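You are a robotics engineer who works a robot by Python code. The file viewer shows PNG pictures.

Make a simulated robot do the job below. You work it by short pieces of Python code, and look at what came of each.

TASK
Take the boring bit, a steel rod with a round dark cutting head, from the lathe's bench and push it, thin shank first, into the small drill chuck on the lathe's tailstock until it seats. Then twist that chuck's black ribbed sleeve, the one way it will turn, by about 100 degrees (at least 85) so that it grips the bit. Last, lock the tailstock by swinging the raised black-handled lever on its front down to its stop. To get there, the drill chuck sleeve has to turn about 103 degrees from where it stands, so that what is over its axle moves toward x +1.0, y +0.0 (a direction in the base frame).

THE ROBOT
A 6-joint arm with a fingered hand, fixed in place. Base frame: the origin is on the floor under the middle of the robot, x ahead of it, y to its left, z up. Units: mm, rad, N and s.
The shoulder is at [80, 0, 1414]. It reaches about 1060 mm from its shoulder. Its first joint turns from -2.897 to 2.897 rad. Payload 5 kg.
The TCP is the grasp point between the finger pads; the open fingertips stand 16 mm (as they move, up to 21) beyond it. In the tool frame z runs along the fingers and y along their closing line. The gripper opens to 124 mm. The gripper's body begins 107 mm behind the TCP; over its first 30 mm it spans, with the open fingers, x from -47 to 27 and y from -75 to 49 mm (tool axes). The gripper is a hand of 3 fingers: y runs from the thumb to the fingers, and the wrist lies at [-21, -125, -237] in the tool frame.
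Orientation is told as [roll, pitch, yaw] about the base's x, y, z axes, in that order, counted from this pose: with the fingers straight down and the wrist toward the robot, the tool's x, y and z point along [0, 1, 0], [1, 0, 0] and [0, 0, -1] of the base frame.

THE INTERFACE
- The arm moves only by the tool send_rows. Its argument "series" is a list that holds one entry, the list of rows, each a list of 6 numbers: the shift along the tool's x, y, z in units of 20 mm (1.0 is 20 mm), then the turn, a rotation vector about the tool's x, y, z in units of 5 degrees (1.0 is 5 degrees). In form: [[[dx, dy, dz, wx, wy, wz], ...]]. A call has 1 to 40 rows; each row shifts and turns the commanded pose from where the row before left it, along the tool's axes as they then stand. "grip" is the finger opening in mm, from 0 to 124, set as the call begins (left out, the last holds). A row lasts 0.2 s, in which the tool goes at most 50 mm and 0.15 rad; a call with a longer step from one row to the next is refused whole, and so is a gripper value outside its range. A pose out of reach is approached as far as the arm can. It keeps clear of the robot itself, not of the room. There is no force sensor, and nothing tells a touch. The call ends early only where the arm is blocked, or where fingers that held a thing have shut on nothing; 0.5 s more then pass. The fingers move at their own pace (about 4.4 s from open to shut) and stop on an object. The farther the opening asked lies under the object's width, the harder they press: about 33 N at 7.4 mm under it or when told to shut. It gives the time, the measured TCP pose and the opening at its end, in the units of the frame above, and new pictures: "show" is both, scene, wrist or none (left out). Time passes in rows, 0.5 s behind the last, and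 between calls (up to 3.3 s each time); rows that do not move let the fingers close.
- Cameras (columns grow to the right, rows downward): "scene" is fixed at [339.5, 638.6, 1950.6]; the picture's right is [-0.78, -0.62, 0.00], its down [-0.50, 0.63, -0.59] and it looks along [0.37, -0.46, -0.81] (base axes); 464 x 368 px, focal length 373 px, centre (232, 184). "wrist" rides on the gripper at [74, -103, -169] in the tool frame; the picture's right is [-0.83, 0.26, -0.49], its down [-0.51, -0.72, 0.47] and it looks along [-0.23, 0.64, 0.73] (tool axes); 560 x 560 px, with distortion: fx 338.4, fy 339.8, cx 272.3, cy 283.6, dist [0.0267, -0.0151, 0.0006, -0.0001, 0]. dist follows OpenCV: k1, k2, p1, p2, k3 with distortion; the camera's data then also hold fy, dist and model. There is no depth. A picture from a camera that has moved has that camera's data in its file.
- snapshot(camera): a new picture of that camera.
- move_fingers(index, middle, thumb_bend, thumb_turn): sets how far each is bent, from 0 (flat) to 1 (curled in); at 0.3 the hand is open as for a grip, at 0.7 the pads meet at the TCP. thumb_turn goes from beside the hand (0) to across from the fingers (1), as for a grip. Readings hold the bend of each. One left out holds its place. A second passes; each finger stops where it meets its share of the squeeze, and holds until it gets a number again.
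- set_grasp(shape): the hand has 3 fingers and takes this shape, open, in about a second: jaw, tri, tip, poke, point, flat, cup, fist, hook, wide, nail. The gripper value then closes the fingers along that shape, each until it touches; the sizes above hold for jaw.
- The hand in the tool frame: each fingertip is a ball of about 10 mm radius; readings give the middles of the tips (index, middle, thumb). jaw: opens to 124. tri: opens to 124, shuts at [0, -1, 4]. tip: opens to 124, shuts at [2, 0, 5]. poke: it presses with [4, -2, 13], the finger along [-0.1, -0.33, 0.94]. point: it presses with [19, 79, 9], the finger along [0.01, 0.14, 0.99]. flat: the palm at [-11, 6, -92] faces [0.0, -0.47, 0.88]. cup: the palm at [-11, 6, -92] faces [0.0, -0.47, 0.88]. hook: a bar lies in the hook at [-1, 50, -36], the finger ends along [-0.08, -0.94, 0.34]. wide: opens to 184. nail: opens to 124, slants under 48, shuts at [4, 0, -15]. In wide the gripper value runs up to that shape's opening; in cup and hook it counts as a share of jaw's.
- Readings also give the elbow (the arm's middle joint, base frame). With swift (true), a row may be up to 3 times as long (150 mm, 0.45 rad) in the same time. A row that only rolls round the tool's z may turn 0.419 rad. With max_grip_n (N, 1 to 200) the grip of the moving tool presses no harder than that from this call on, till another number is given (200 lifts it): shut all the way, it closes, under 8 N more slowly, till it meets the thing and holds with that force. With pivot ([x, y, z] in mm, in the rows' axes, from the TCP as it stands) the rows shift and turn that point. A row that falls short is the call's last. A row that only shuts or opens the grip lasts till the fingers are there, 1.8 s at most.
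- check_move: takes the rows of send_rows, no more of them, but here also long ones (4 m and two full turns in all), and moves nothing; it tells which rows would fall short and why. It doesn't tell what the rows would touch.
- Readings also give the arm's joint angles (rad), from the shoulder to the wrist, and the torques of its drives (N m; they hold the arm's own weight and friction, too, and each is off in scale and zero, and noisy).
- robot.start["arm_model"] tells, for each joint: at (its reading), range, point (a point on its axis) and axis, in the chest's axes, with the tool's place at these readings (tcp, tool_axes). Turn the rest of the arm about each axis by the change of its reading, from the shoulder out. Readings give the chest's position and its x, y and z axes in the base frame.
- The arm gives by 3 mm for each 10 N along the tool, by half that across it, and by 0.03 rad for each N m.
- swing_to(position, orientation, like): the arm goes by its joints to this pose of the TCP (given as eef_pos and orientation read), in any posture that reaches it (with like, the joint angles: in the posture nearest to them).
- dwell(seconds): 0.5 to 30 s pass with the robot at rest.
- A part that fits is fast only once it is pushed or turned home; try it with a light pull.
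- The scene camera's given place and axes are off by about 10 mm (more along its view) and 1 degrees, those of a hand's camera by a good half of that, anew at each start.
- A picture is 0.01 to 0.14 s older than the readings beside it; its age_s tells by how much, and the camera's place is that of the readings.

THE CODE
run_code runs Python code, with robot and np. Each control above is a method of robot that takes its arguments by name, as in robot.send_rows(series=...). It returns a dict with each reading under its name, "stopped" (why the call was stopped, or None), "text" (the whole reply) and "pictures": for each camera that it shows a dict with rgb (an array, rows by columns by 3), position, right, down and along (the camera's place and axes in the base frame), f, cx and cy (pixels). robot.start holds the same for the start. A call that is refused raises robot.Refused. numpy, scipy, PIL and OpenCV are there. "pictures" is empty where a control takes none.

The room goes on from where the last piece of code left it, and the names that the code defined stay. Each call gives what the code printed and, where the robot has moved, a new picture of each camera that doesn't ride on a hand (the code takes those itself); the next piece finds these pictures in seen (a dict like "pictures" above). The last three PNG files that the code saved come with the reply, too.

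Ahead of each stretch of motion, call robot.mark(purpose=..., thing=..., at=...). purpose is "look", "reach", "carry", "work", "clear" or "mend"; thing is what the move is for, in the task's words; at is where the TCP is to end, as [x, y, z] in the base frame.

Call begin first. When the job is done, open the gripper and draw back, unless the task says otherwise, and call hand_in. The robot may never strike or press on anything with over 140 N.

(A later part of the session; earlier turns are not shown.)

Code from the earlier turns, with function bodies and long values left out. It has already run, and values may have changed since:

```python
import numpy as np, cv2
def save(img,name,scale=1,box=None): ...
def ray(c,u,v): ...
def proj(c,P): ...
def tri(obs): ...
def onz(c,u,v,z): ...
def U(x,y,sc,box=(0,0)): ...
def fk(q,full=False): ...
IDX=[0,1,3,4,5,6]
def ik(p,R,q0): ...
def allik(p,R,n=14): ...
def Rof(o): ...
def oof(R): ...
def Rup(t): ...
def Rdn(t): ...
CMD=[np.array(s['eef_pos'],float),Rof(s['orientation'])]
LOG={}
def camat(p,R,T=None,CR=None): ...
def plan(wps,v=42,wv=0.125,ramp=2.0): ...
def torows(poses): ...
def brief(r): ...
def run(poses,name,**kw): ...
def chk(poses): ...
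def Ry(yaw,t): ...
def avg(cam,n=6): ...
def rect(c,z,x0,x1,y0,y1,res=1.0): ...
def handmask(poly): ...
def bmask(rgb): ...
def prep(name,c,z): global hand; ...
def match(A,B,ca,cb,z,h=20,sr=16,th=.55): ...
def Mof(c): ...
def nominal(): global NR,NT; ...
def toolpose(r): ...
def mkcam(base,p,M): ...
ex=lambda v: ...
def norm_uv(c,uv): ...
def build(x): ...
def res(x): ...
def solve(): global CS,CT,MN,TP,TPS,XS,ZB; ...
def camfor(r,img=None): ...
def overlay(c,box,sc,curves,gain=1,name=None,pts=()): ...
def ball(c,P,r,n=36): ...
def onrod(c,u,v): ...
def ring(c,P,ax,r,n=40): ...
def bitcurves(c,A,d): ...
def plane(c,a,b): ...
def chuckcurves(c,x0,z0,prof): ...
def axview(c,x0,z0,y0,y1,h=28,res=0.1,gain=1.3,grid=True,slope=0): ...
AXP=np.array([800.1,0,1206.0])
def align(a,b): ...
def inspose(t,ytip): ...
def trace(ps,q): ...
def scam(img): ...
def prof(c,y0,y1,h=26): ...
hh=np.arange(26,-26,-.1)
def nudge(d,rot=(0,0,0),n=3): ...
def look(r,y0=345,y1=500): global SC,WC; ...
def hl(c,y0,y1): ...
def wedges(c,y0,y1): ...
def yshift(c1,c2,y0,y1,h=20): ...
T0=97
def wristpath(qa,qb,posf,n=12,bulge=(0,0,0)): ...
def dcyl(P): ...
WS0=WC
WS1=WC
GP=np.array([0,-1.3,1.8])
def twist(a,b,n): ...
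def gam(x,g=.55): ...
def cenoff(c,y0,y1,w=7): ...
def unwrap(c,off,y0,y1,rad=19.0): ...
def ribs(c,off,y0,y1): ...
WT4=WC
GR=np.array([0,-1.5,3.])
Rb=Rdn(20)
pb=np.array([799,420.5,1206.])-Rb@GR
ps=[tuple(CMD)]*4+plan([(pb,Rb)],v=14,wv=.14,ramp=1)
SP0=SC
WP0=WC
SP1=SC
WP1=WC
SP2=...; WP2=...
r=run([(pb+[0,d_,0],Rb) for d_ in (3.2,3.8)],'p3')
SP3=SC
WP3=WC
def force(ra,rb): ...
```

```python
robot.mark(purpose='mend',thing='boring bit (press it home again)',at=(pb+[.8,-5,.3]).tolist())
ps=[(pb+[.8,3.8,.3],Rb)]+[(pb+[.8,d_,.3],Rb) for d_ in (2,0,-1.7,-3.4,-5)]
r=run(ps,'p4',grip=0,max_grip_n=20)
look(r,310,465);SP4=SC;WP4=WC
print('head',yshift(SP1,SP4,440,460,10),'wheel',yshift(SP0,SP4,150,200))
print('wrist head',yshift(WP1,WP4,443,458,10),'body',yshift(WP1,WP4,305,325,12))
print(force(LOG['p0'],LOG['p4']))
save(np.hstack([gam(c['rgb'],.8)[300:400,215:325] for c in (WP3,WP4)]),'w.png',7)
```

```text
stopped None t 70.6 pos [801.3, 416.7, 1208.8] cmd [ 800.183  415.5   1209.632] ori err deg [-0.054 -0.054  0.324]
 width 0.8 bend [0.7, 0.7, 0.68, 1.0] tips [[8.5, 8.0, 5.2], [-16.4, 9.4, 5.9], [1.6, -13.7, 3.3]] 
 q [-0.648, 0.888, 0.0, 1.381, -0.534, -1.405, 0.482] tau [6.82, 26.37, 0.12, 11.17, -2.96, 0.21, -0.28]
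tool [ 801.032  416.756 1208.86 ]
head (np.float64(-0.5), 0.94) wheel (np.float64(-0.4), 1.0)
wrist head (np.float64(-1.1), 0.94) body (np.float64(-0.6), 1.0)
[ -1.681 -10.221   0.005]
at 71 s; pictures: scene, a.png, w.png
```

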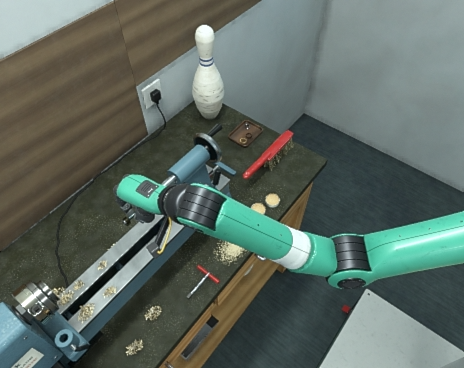

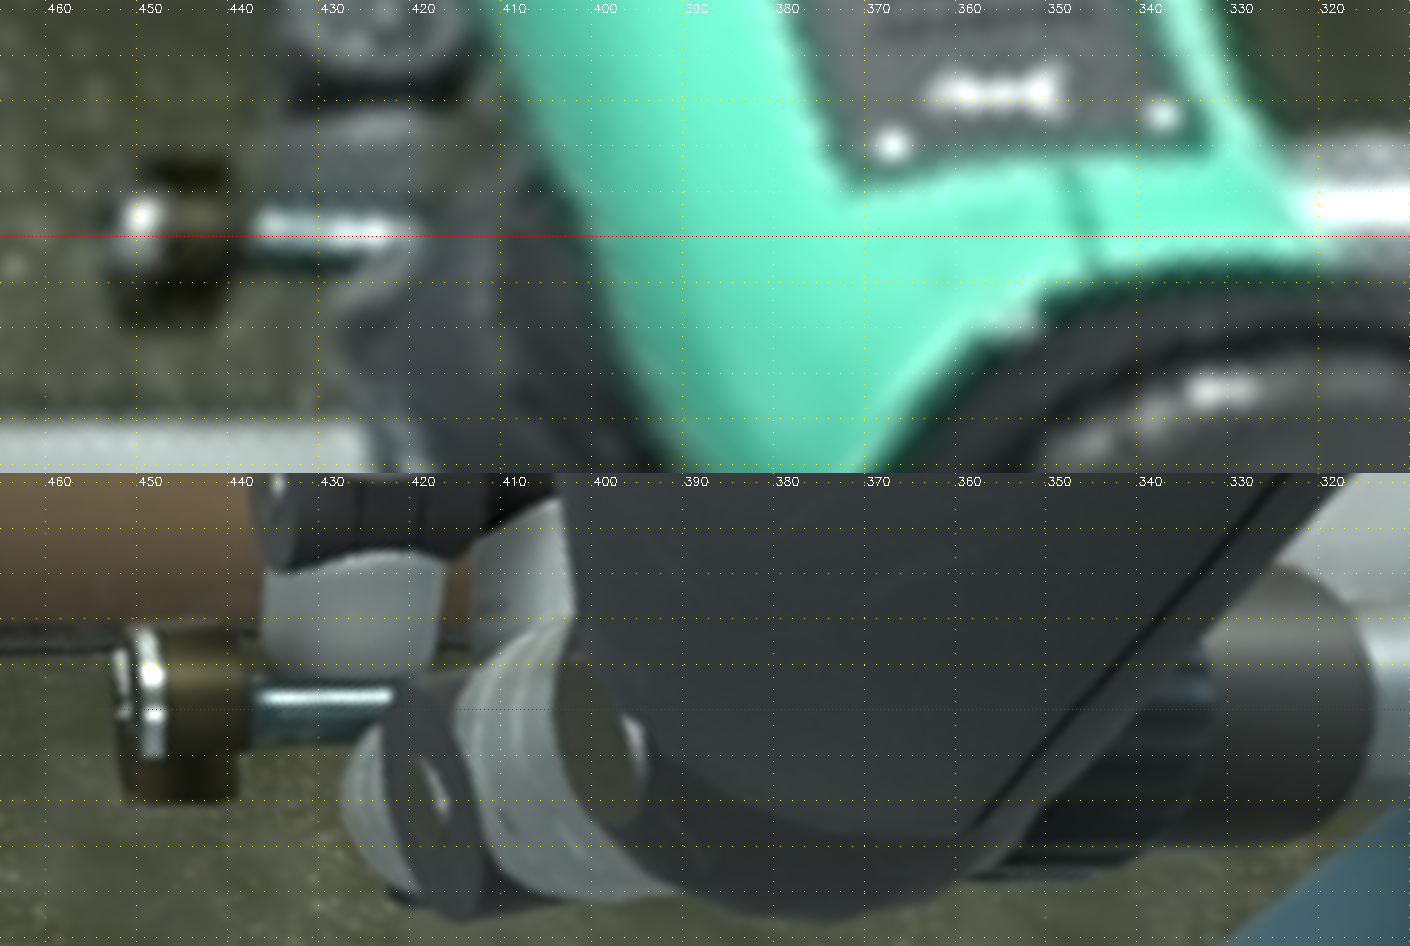

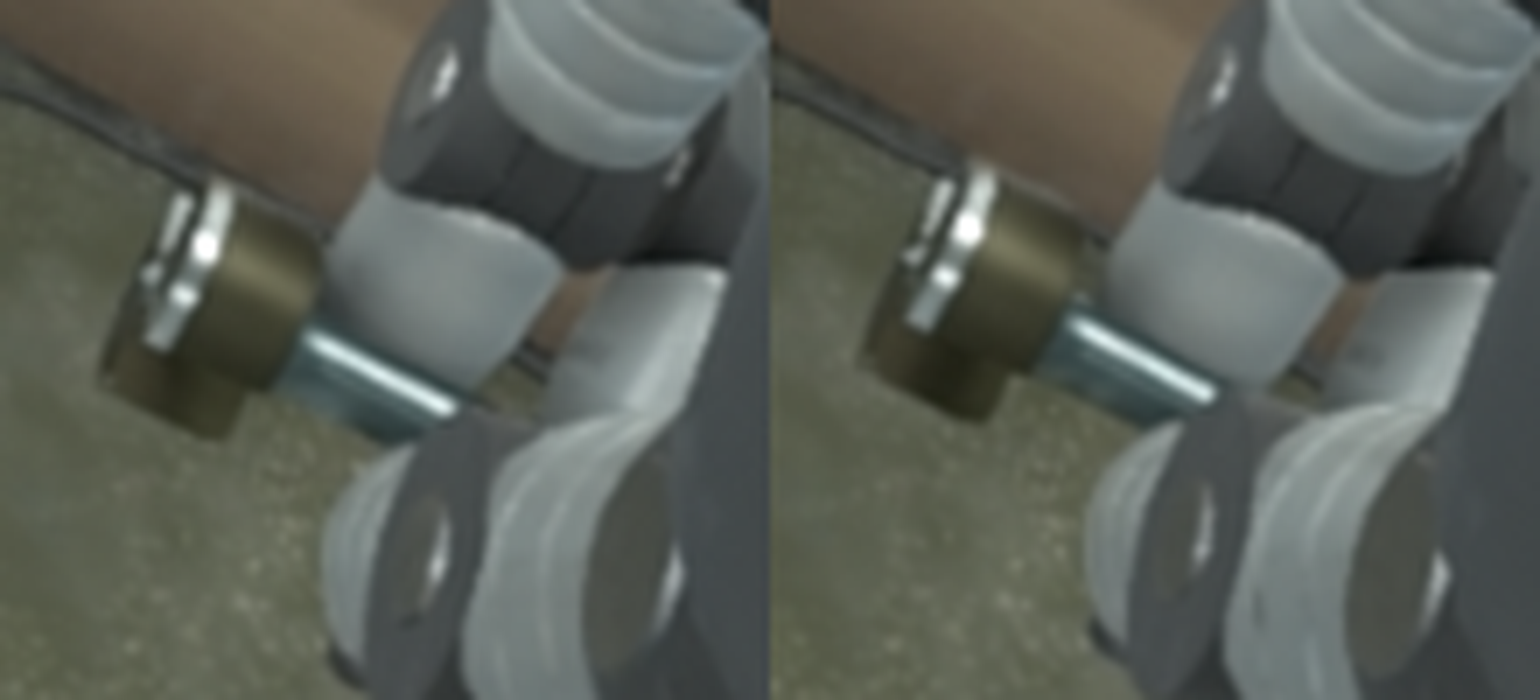

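```python
c0=pb+[1.2,-5,.5]
ps=[(c0+[1.3*np.cos(a),-1.5*(i+1)/6,1.5*np.sin(a)],Rb) for i,a in enumerate(np.arange(6)*np.pi/3)]+[(c0+[0,-2,0],Rb)]
robot.mark(purpose='mend',thing='boring bit (press it home again)',at=ps[-1][0].tolist())
r=run(ps,'p5')
look(r,310,465);SP5=SC;WP5=WC
print('head',yshift(SP4,SP5,440,460,10),'wheel',yshift(SP4,SP5,150,200))
print('wrist head',yshift(WP4,WP5,441,456,10),'body',yshift(WP4,WP5,305,325,12))
print(force(LOG['p0'],LOG['p5']))
save(np.hstack([gam(c['rgb'],.8)[300:400,215:325] for c in (WP4,WP5)]),'w.png',7)
```

```text
stopped None t 72.1 pos [800.2, 416.0, 1209.0] cmd [ 800.583  413.5   1209.832] ori err deg [-0.054 -0.054  0.324]
 width 0.8 bend [0.7, 0.7, 0.68, 1.0] tips [[8.5, 8.0, 5.2], [-13.6, 9.2, 5.0], [1.6, -13.7, 3.3]] 
 q [-0.646, 0.888, 0.0, 1.382, -0.532, -1.407, 0.48] tau [8.47, 25.8, -0.08, 11.47, -2.98, 0.5, -0.42]
tool [ 800.552  415.929 1208.278]
head (np.float64(-0.9), 0.89) wheel (np.float64(-0.9), 1.0)
wrist head (np.float64(-0.4), 0.93) body (np.float64(-0.2), 0.98)
[ -0.429 -11.609  -0.353]
at 72 s; pictures: scene, a.png, w.png
```

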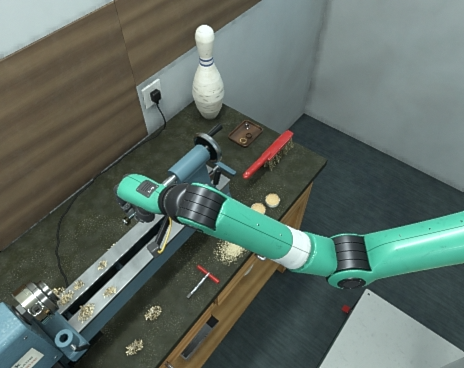

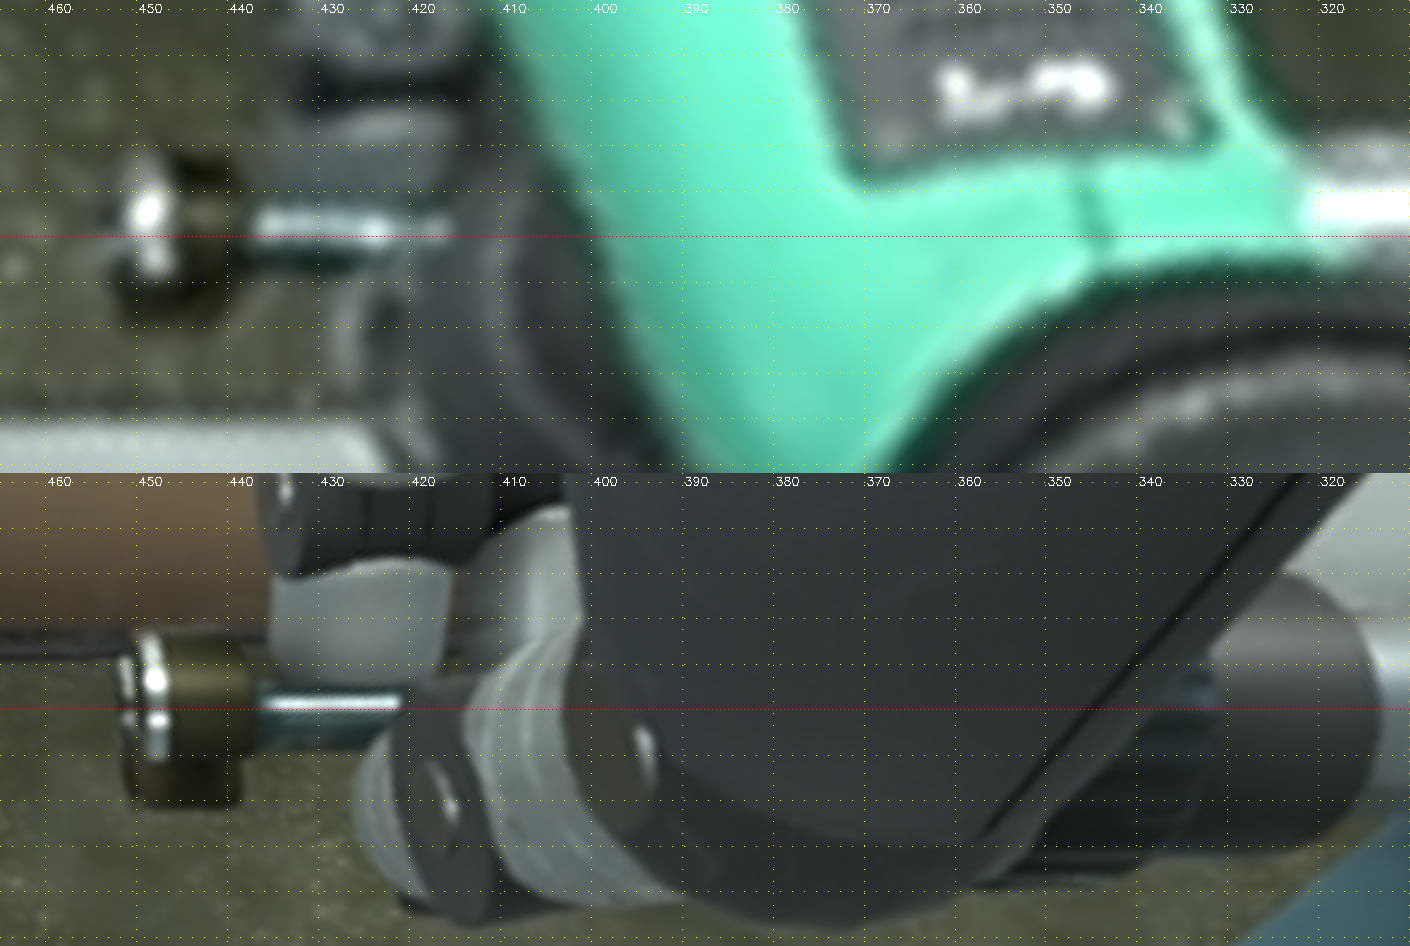

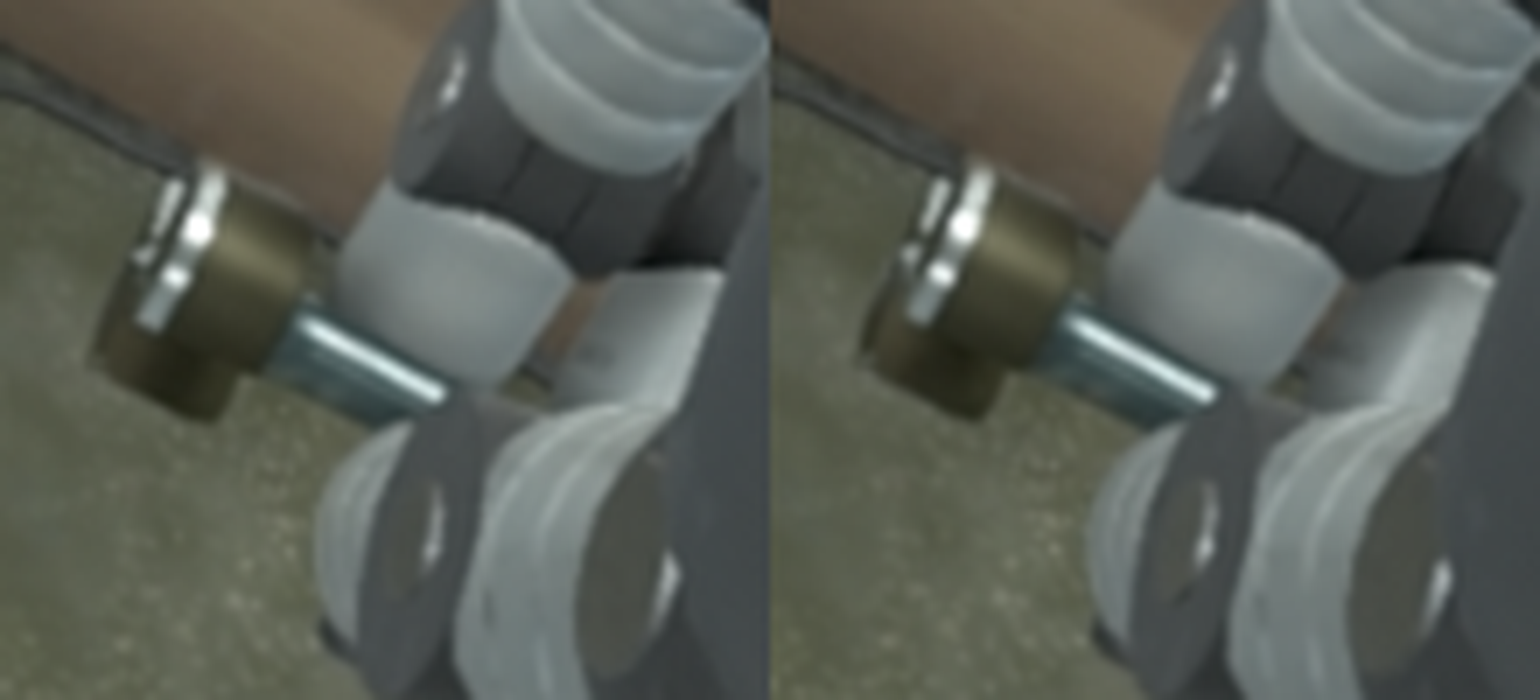

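```python
PIV=np.array([799.2,364.5,1205.3])
p0,R_=CMD;pe,Re=twist(0,104,1)[0]
robot.mark(purpose='mend',thing='drill chuck sleeve',at=pe.tolist())
head_=[(p0+[0,.7,0],R_)]+[(p0+[0,1.5,0],R_)]*5
sv=list(CMD);CMD[:]=head_[-1];ps=head_+plan([(pe,Re)],v=8,wv=.1,ramp=2);CMD[:]=sv
print([round(p[1]) for p,R in ps])
r=run(ps[:6],'q0',grip=56,max_grip_n=200,show='wrist')
if r['gripper_width']>40:
    r=run(ps[6:],'q1');look(r,310,465);WQ1=WC;SQ1=SC
    def phase(nm,c):
        pr=prof(c,352,360).mean(1);g=-np.gradient(pr);i=40+np.argmax(g[40:90]);off=hh[i]-19.8
        im,pc,pk=ribs(c,off,361,371);print(nm,round(off,2),pc,pk)
    phase('t4',WT4);phase('q1',WQ1)
    print('head',yshift(SP0,SQ1,440,460,10),'wheel',yshift(SP0,SP5,150,200))
    save(np.vstack([axview(c,AXP[0],AXP[2],380,470,h=14,res=.08)[0] for c in (WP0,camfor(LOG['q0']))]),'b.png')
```

```text
[414, 415, 415, 415, 415, 415, 413, 408, 401, 393, 386, 379, 372, 367, 364]
stopped None t 74.9 pos [802.2, 413.7, 1209.4] cmd [ 800.583  415.    1209.832] ori err deg [-0.216  0.061  0.151]
 width 55.1 bend [0.52, 0.52, 0.52, 1.0] tips [[8.1, 36.2, 4.9], [-15.9, 37.5, 4.8], [-0.2, -39.3, 4.2]] 
 q [-0.644, 0.887, 0.0, 1.384, -0.538, -1.408, 0.48] tau [-0.59, 27.2, -0.49, 11.99, -0.89, 2.46, 0.08]
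stopped None t 77.0 pos [801.2, 362.4, 1205.6] cmd [ 800.71   364.5   1206.928] ori err deg [-0.228  0.162  0.086]
 width 55.1 bend [0.52, 0.52, 0.52, 1.0] tips [[8.1, 36.2, 4.9], [-15.9, 37.5, 4.8], [-0.2, -39.3, 4.2]] 
 q [-0.499, 1.133, 0.0, 1.065, -0.248, -1.726, 0.398] tau [-0.53, 29.19, 0.3, 11.67, -0.32, 1.6, 0.0]
tool [ 801.569  362.074 1205.776]
t4 0.1 -19.4 [-56.5  -47.25 -31.25 -17.5  -13.25  -5.     7.25  23.25]
q1 0.1 -23.3 [-69.75 -61.5  -46.5  -31.   -17.75 -12.5   -5.     7.5   23.75]
head (np.float64(-2.0), 0.84) wheel (np.float64(-1.3), 1.0)
at 77 s; pictures: scene, a.png, b.png
```

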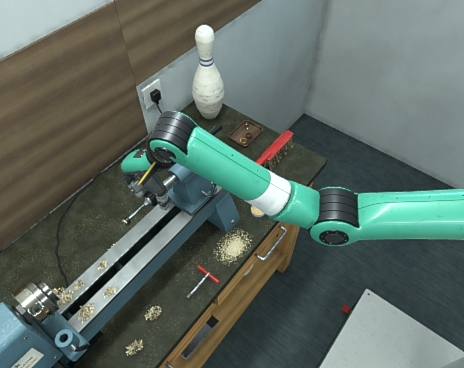

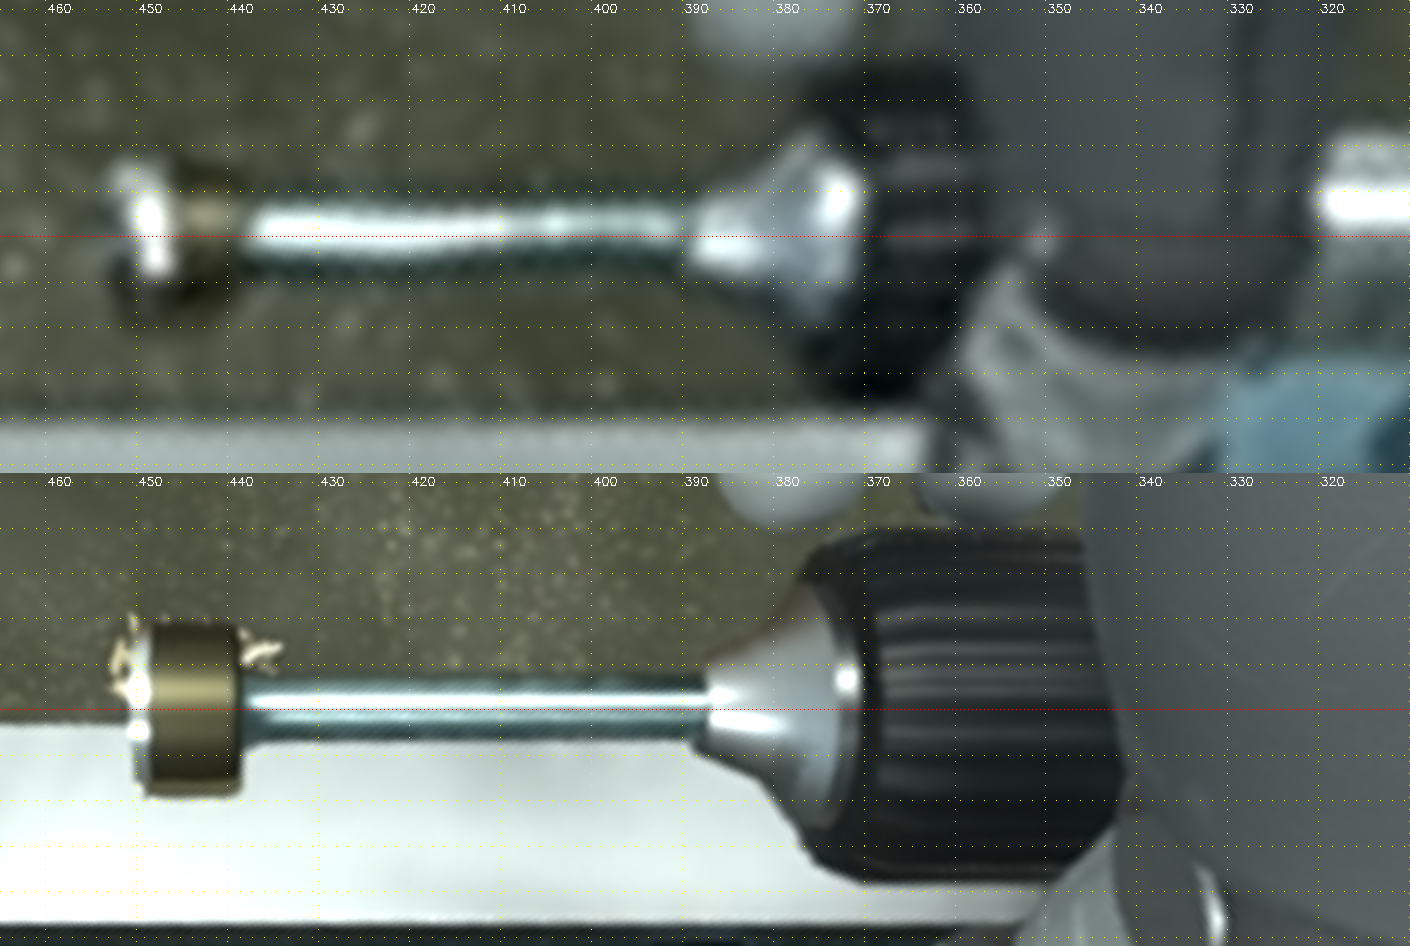

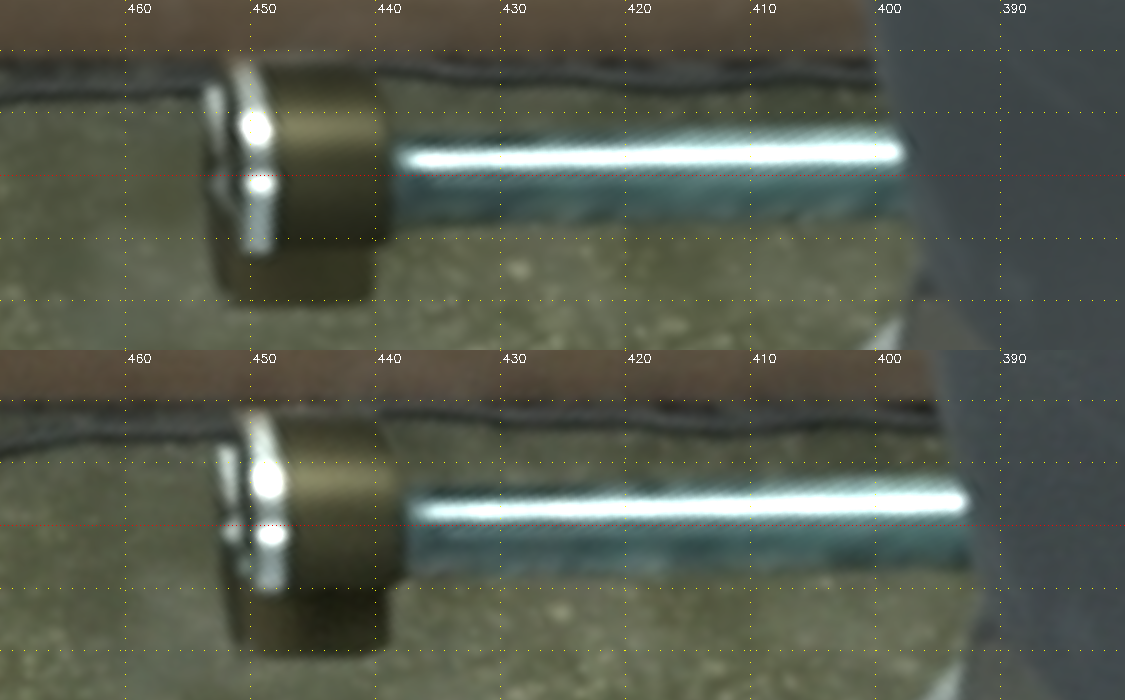

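```python
def tw2(xs):
    out=[]
    for x in xs:
        piv=np.array([np.interp(x,[0,40,104],[800,799,799.2]),np.interp(x,[0,104],[364.8,364.5]),np.interp(x,[0,104],[1206,1205.3])])
        out.append((piv-Rdn(T0-x)@GP,Rdn(T0-x)))
    return out
ps=[tuple(CMD)]*5+tw2([100]+list(np.linspace(92,7,12))+[3])
robot.mark(purpose='mend',thing='drill chuck sleeve (slacken)',at=ps[-1][0].tolist())
r=run(ps,'u1',grip=0);look(r,310,465);WU1=WC
for nm,c in (('s1',WS1),('u1',WU1)):
    pr=prof(c,392,396).mean(1);m=np.where(pr<150)[0];off=hh[m[-1]]+3.8
    im,pc,pk=ribs(c,off,361,371);print(nm,round(off,2),pc,pk)
save(np.hstack([gam(c['rgb'])[310:400,240:330] for c in (WS1,WU1)]),'w.png',8)
```

```text
stopped None t 82.3 pos [816.0, 361.8, 1201.3] cmd [ 798.039  364.791 1207.151] ori err deg [-0.087  0.747  0.112]
 width 22.1 bend [0.63, 0.64, 0.63, 1.0] tips [[8.9, 21.3, 3.6], [-15.0, 20.4, 5.4], [2.2, -17.2, 2.0]] 
 q [-0.592, 0.511, 0.0, 1.15, -2.517, -0.808, 2.271] tau [-21.22, 21.56, 0.23, 22.38, -5.21, -7.87, 0.61]
tool [ 815.066  361.507 1201.363]
s1 -22.1 -127.3 [-158.5  -129.25 -103.25  -75.5 ]
u1 -22.1 -127.7 [-157.75 -103.75  -98.    -75.75]
at 82 s; pictures: scene, a.png, w.png
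```

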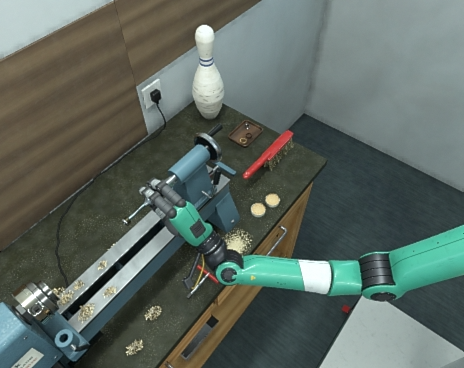

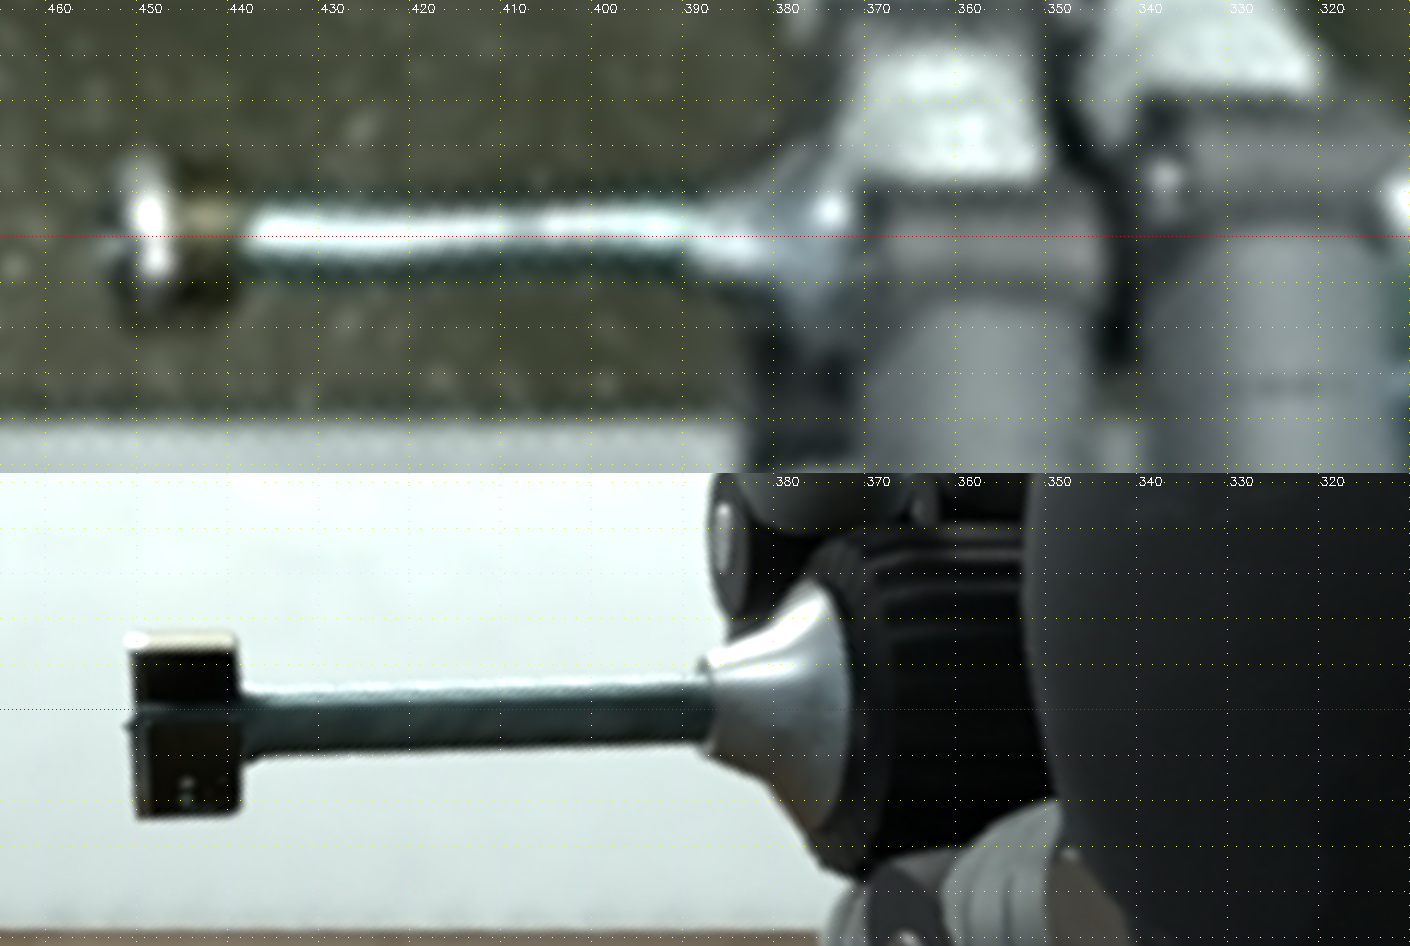

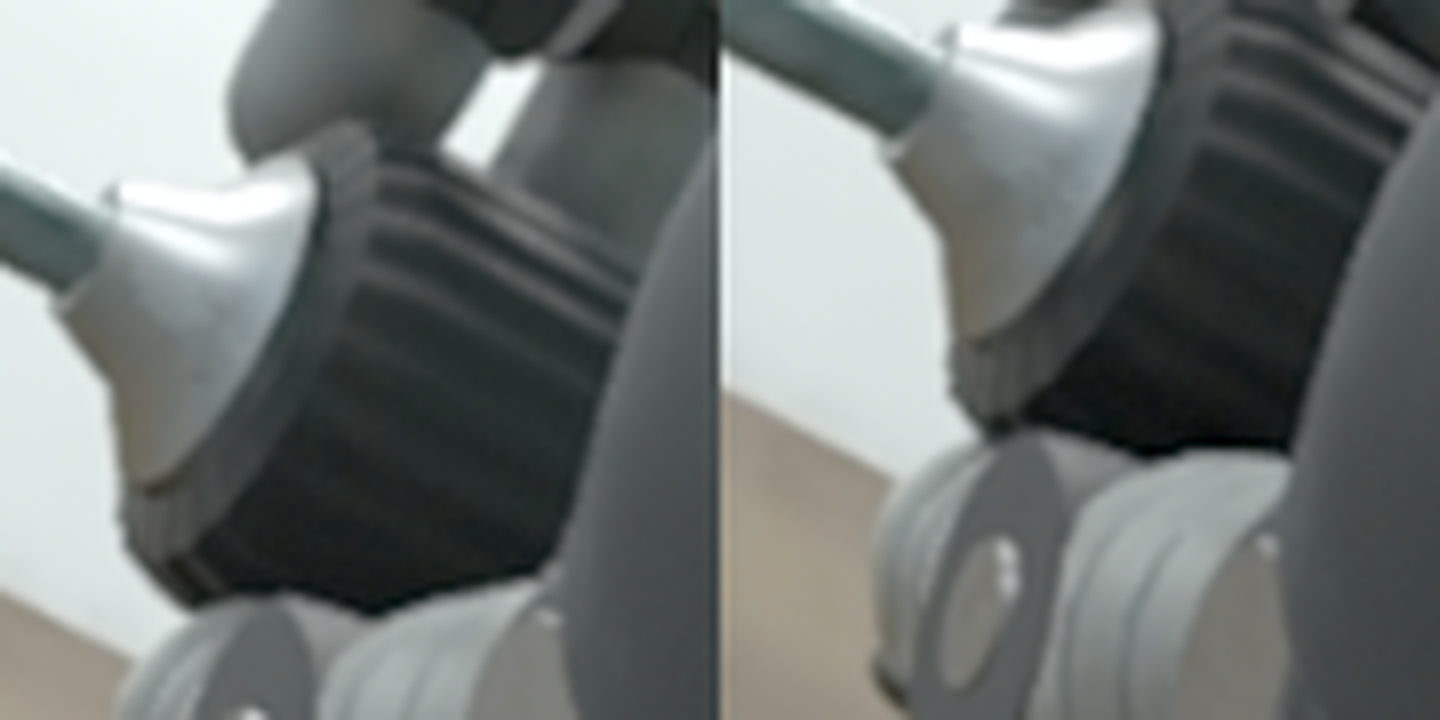

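```python
print('force',force(LOG['s0'],LOG['u1']))
robot.mark(purpose='mend',thing='drill chuck sleeve (regrip)',at=CMD[0].tolist())
r=run([tuple(CMD)]*4,'u2',grip=46);look(r,310,465);WU2=WC
def phase2(nm,c):
    pr=prof(c,392,396).mean(1);m=np.where((pr<150)&(abs(hh)<9))[0];off=hh[m[-1]]+3.8
    im,pc,pk=ribs(c,off,359,368);print(nm,round(off,2),pc,pk);return np.repeat(gam(im),3,0)
save(np.vstack([phase2(nm,c) for nm,c in (('s0',WS0),('s1',WS1),('u1',WU1),('u2',WU2))]),'b.png')
save(np.hstack([gam(c['rgb'])[310:400,240:330] for c in (WS1,WU2)]),'w.png',8)
```

```text
force [-49.37    3.506   8.933]
stopped None t 84.0 pos [798.9, 362.9, 1203.3] cmd [ 798.039  364.791 1207.151] ori err deg [ 0.108 -0.055  0.004]
 width 47.7 bend [0.55, 0.55, 0.54, 1.0] tips [[8.8, 32.5, 5.1], [-15.6, 33.3, 4.7], [0.2, -34.5, 2.8]] 
 q [-0.609, 0.483, 0.0, 1.192, -2.508, -0.819, 2.25] tau [0.24, 22.68, 0.01, 12.96, -0.85, -1.52, 0.02]
tool [ 798.262  362.777 1204.004]
s0 -0.4 -127.0 [-169.25 -160.75 -145.75 -130.5  -114.5   -98.5   -82.  ]
s1 -0.7 -127.3 [-174.25 -163.75 -144.75 -130.5  -114.    -98.25  -81.75]
u1 -0.3 -127.7 [-177.25 -163.25 -146.75 -133.75 -117.75 -101.75  -85.25]
u2 -1.1 -124.9 [-172.5  -164.5  -149.25 -133.75 -117.75 -102.    -86.  ]
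at 84 s; pictures: scene, a.png, b.png, w.png
```

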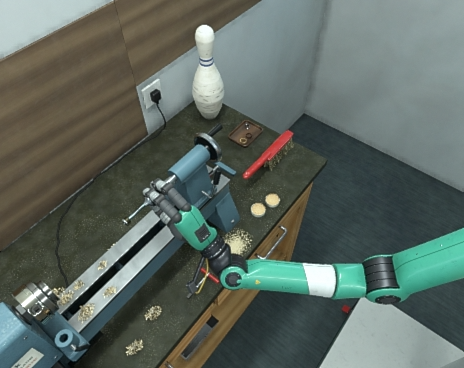

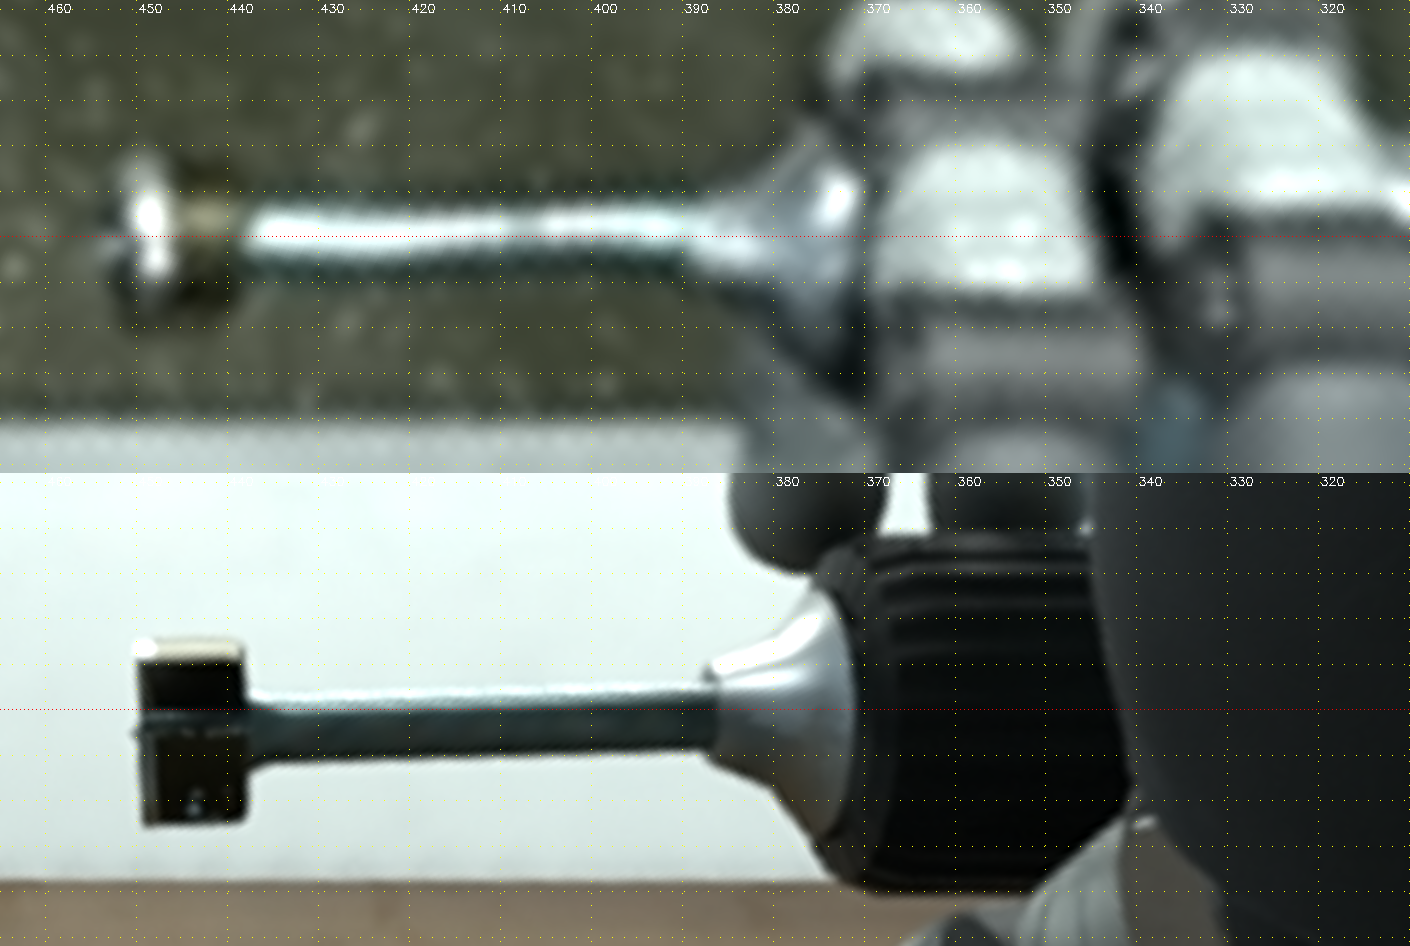

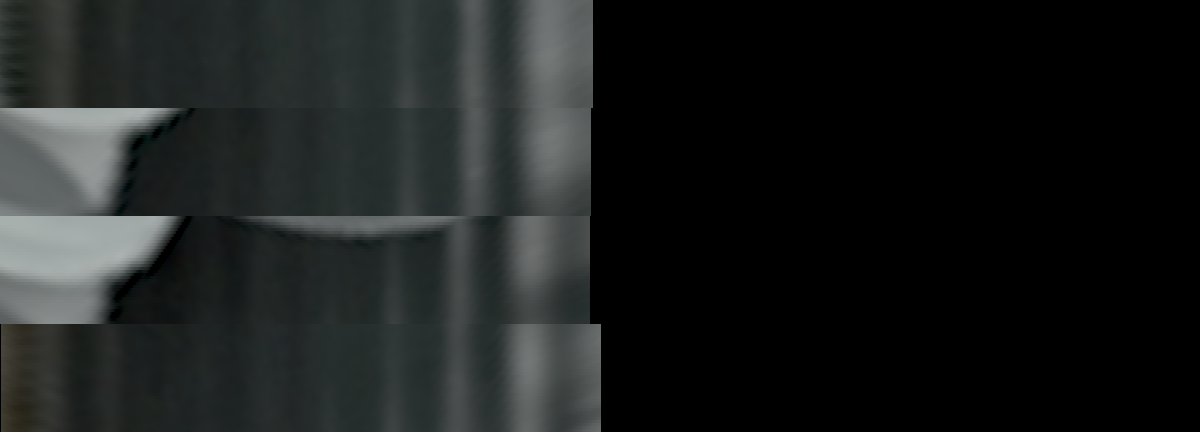

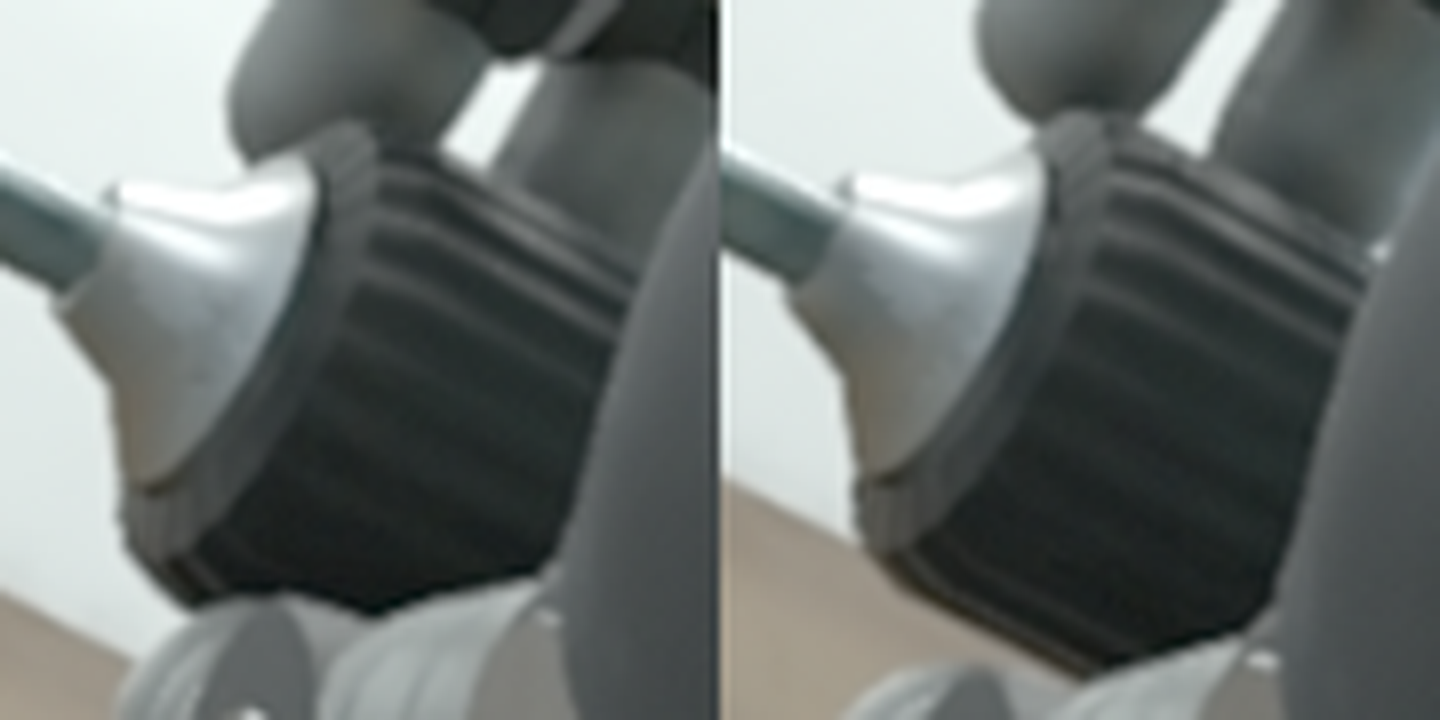

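```python
ps=[tuple(CMD)]*4+tw2([6.5,10])
robot.mark(purpose='work',thing='drill chuck sleeve',at=ps[-1][0].tolist())
r=run(ps,'u3',grip=0,max_grip_n=20);look(r,310,465);WU3=WC
print('force',force(LOG['u2'],r))
save(np.vstack([phase2(nm,c) for nm,c in (('s1',WS1),('u2',WU2),('u3',WU3))]),'b.png')
save(np.hstack([gam(c['rgb'])[310:400,240:330] for c in (WU2,WU3)]),'w.png',8)
```

```text
stopped None t 86.4 pos [799.3, 362.8, 1206.4] cmd [ 798.021  364.771 1207.325] ori err deg [-0.022 -0.204  0.172]
 width 32.6 bend [0.6, 0.6, 0.58, 1.0] tips [[8.5, 24.3, 5.0], [-16.1, 25.6, 5.2], [1.0, -27.9, 2.9]] 
 q [-0.621, 0.452, 0.0, 1.323, -2.279, -0.684, 2.028] tau [0.18, 19.81, -0.52, 12.27, -0.7, -0.77, 0.07]
tool [ 798.709  362.769 1205.683]
force [-2.669 -1.014 -2.627]
s1 -0.7 -127.3 [-174.25 -163.75 -144.75 -130.5  -114.    -98.25  -81.75]
u2 -1.1 -124.9 [-172.5  -164.5  -149.25 -133.75 -117.75 -102.    -86.  ]
u3 -5.1 -117.7 [-143.5  -114.75  -99.    -80.75]
at 86 s; pictures: scene, a.png, b.png, w.png
```

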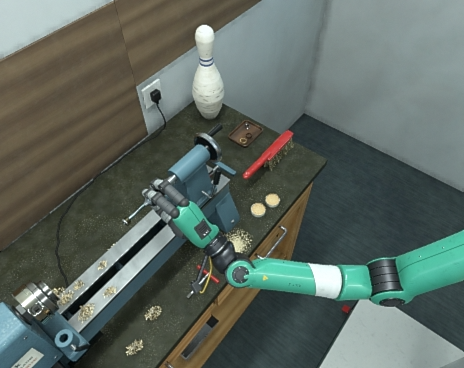

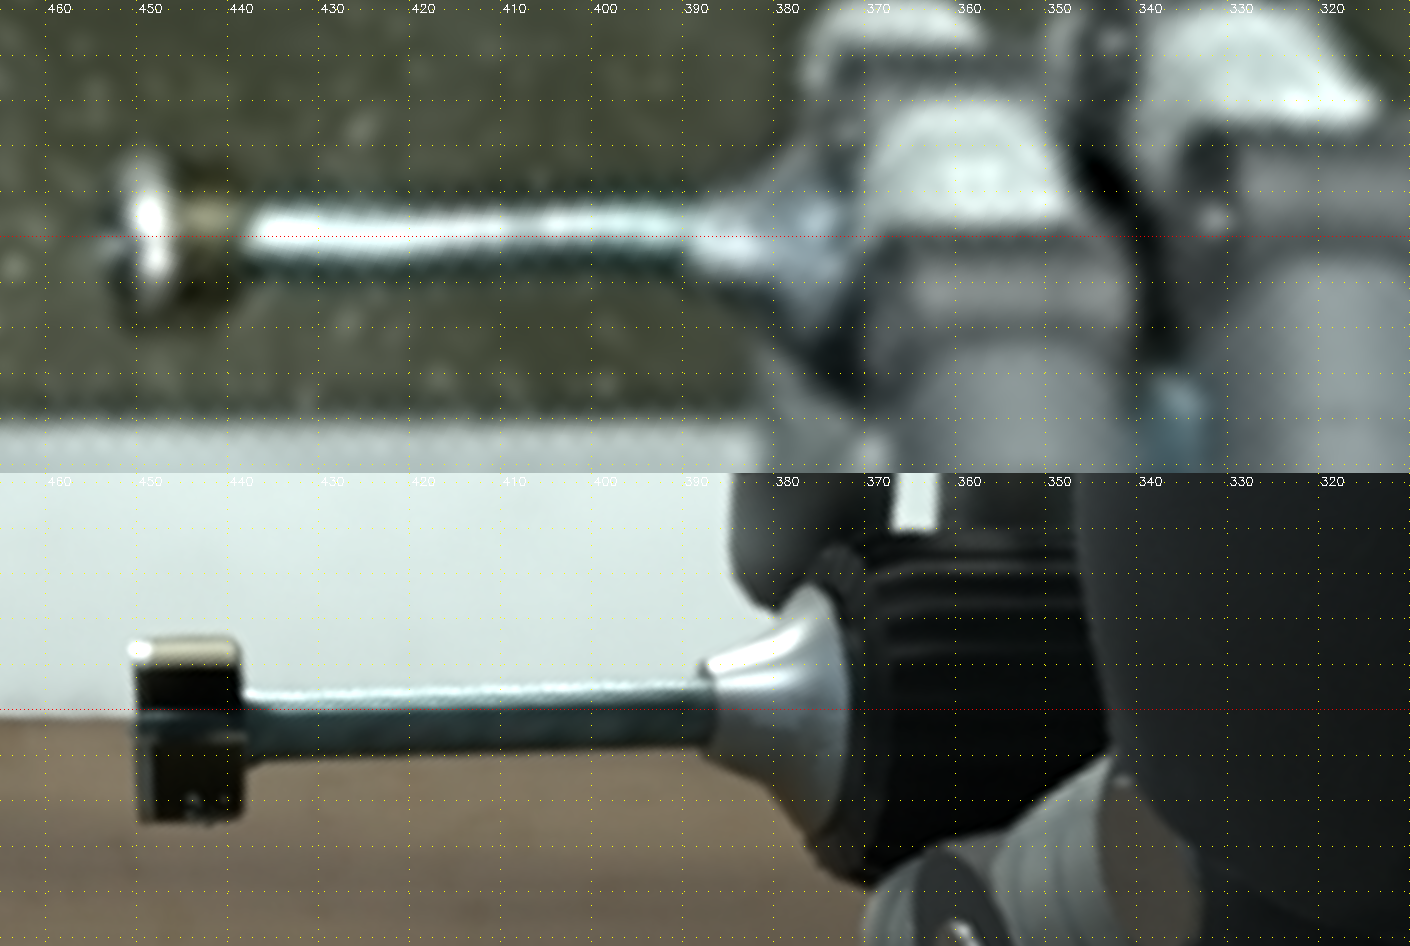

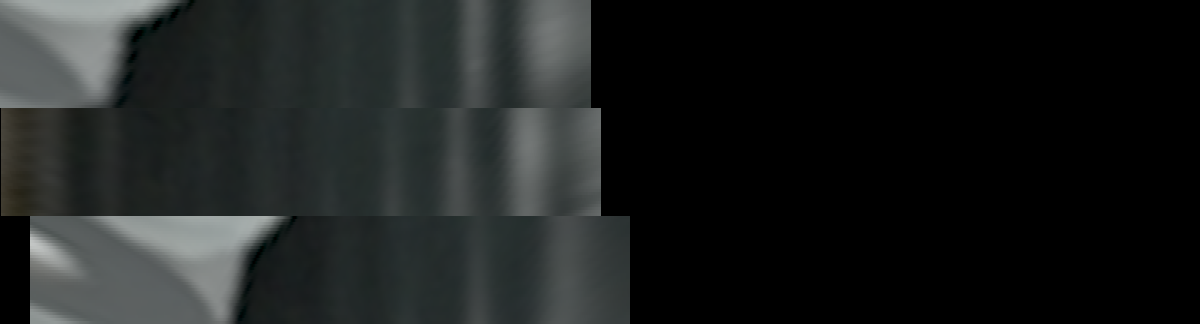

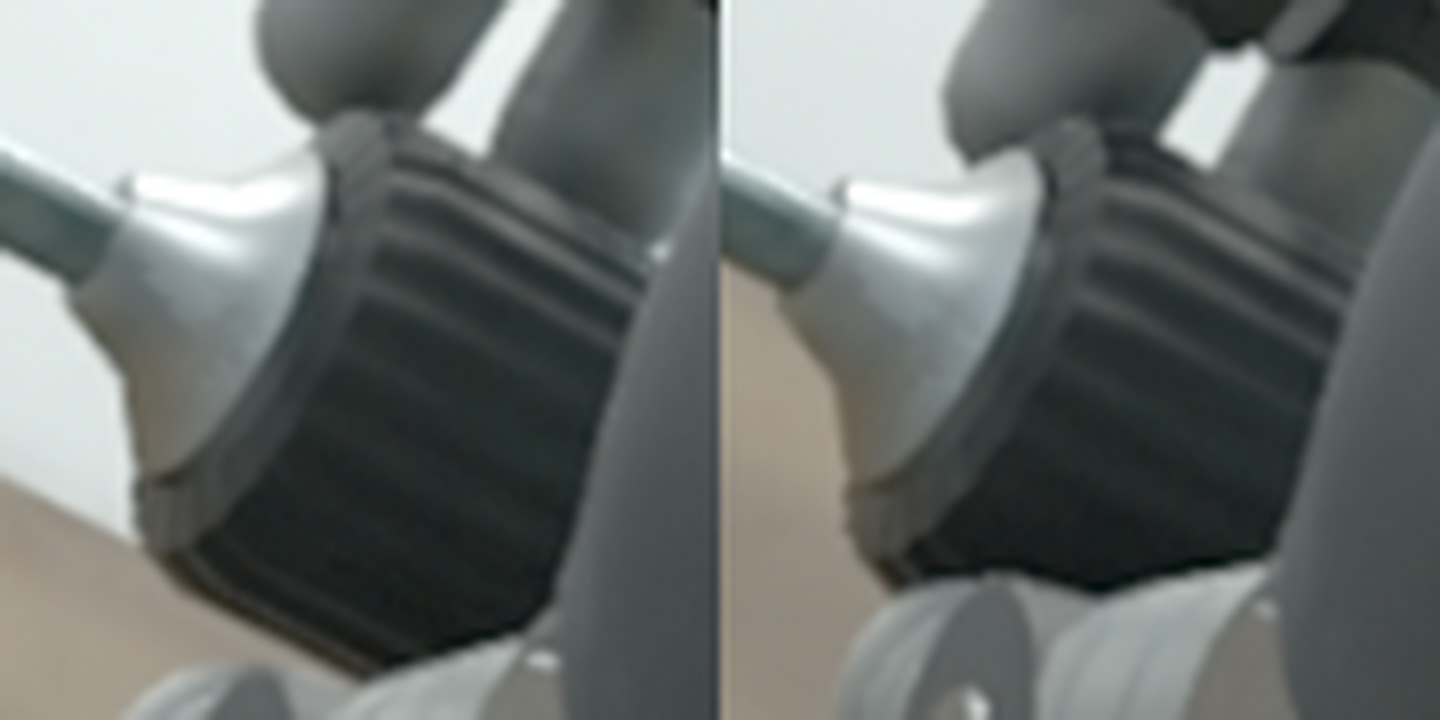

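```python
def rodoff(c):
    pr=prof(c,392,396).mean(1);g=np.gradient(np.log(pr+5));m=(hh<-1.5)&(hh>-7);return hh[np.argmax(g*m)]+3.4
rows=[]
for nm,c in (('s1',WS1),('u1',WU1),('u2',WU2),('u3',WU3)):
    off=rodoff(c);im,pc,pk=ribs(c,off,359,368);print(nm,round(off,2),pc,pk);rows.append(np.repeat(gam(im*1.5),3,0))
save(np.vstack(rows)[:,:700],'b.png',2)
```

```text
s1 -0.6 -127.3 [-174.5  -164.   -145.   -130.75 -114.5   -98.5   -82.25]
u1 -0.1 -127.7 [-178.5  -164.25 -147.5  -134.   -123.5  -118.5  -102.25  -86.25]
u2 -0.9 -124.9 [-173.5  -165.5  -150.   -134.25 -118.25 -102.5   -86.75  -73.  ]
u3 -0.7 -117.7 [-160.5  -128.25 -112.5   -96.25  -80.25  -65.75]
at 86 s; pictures: b.png
```

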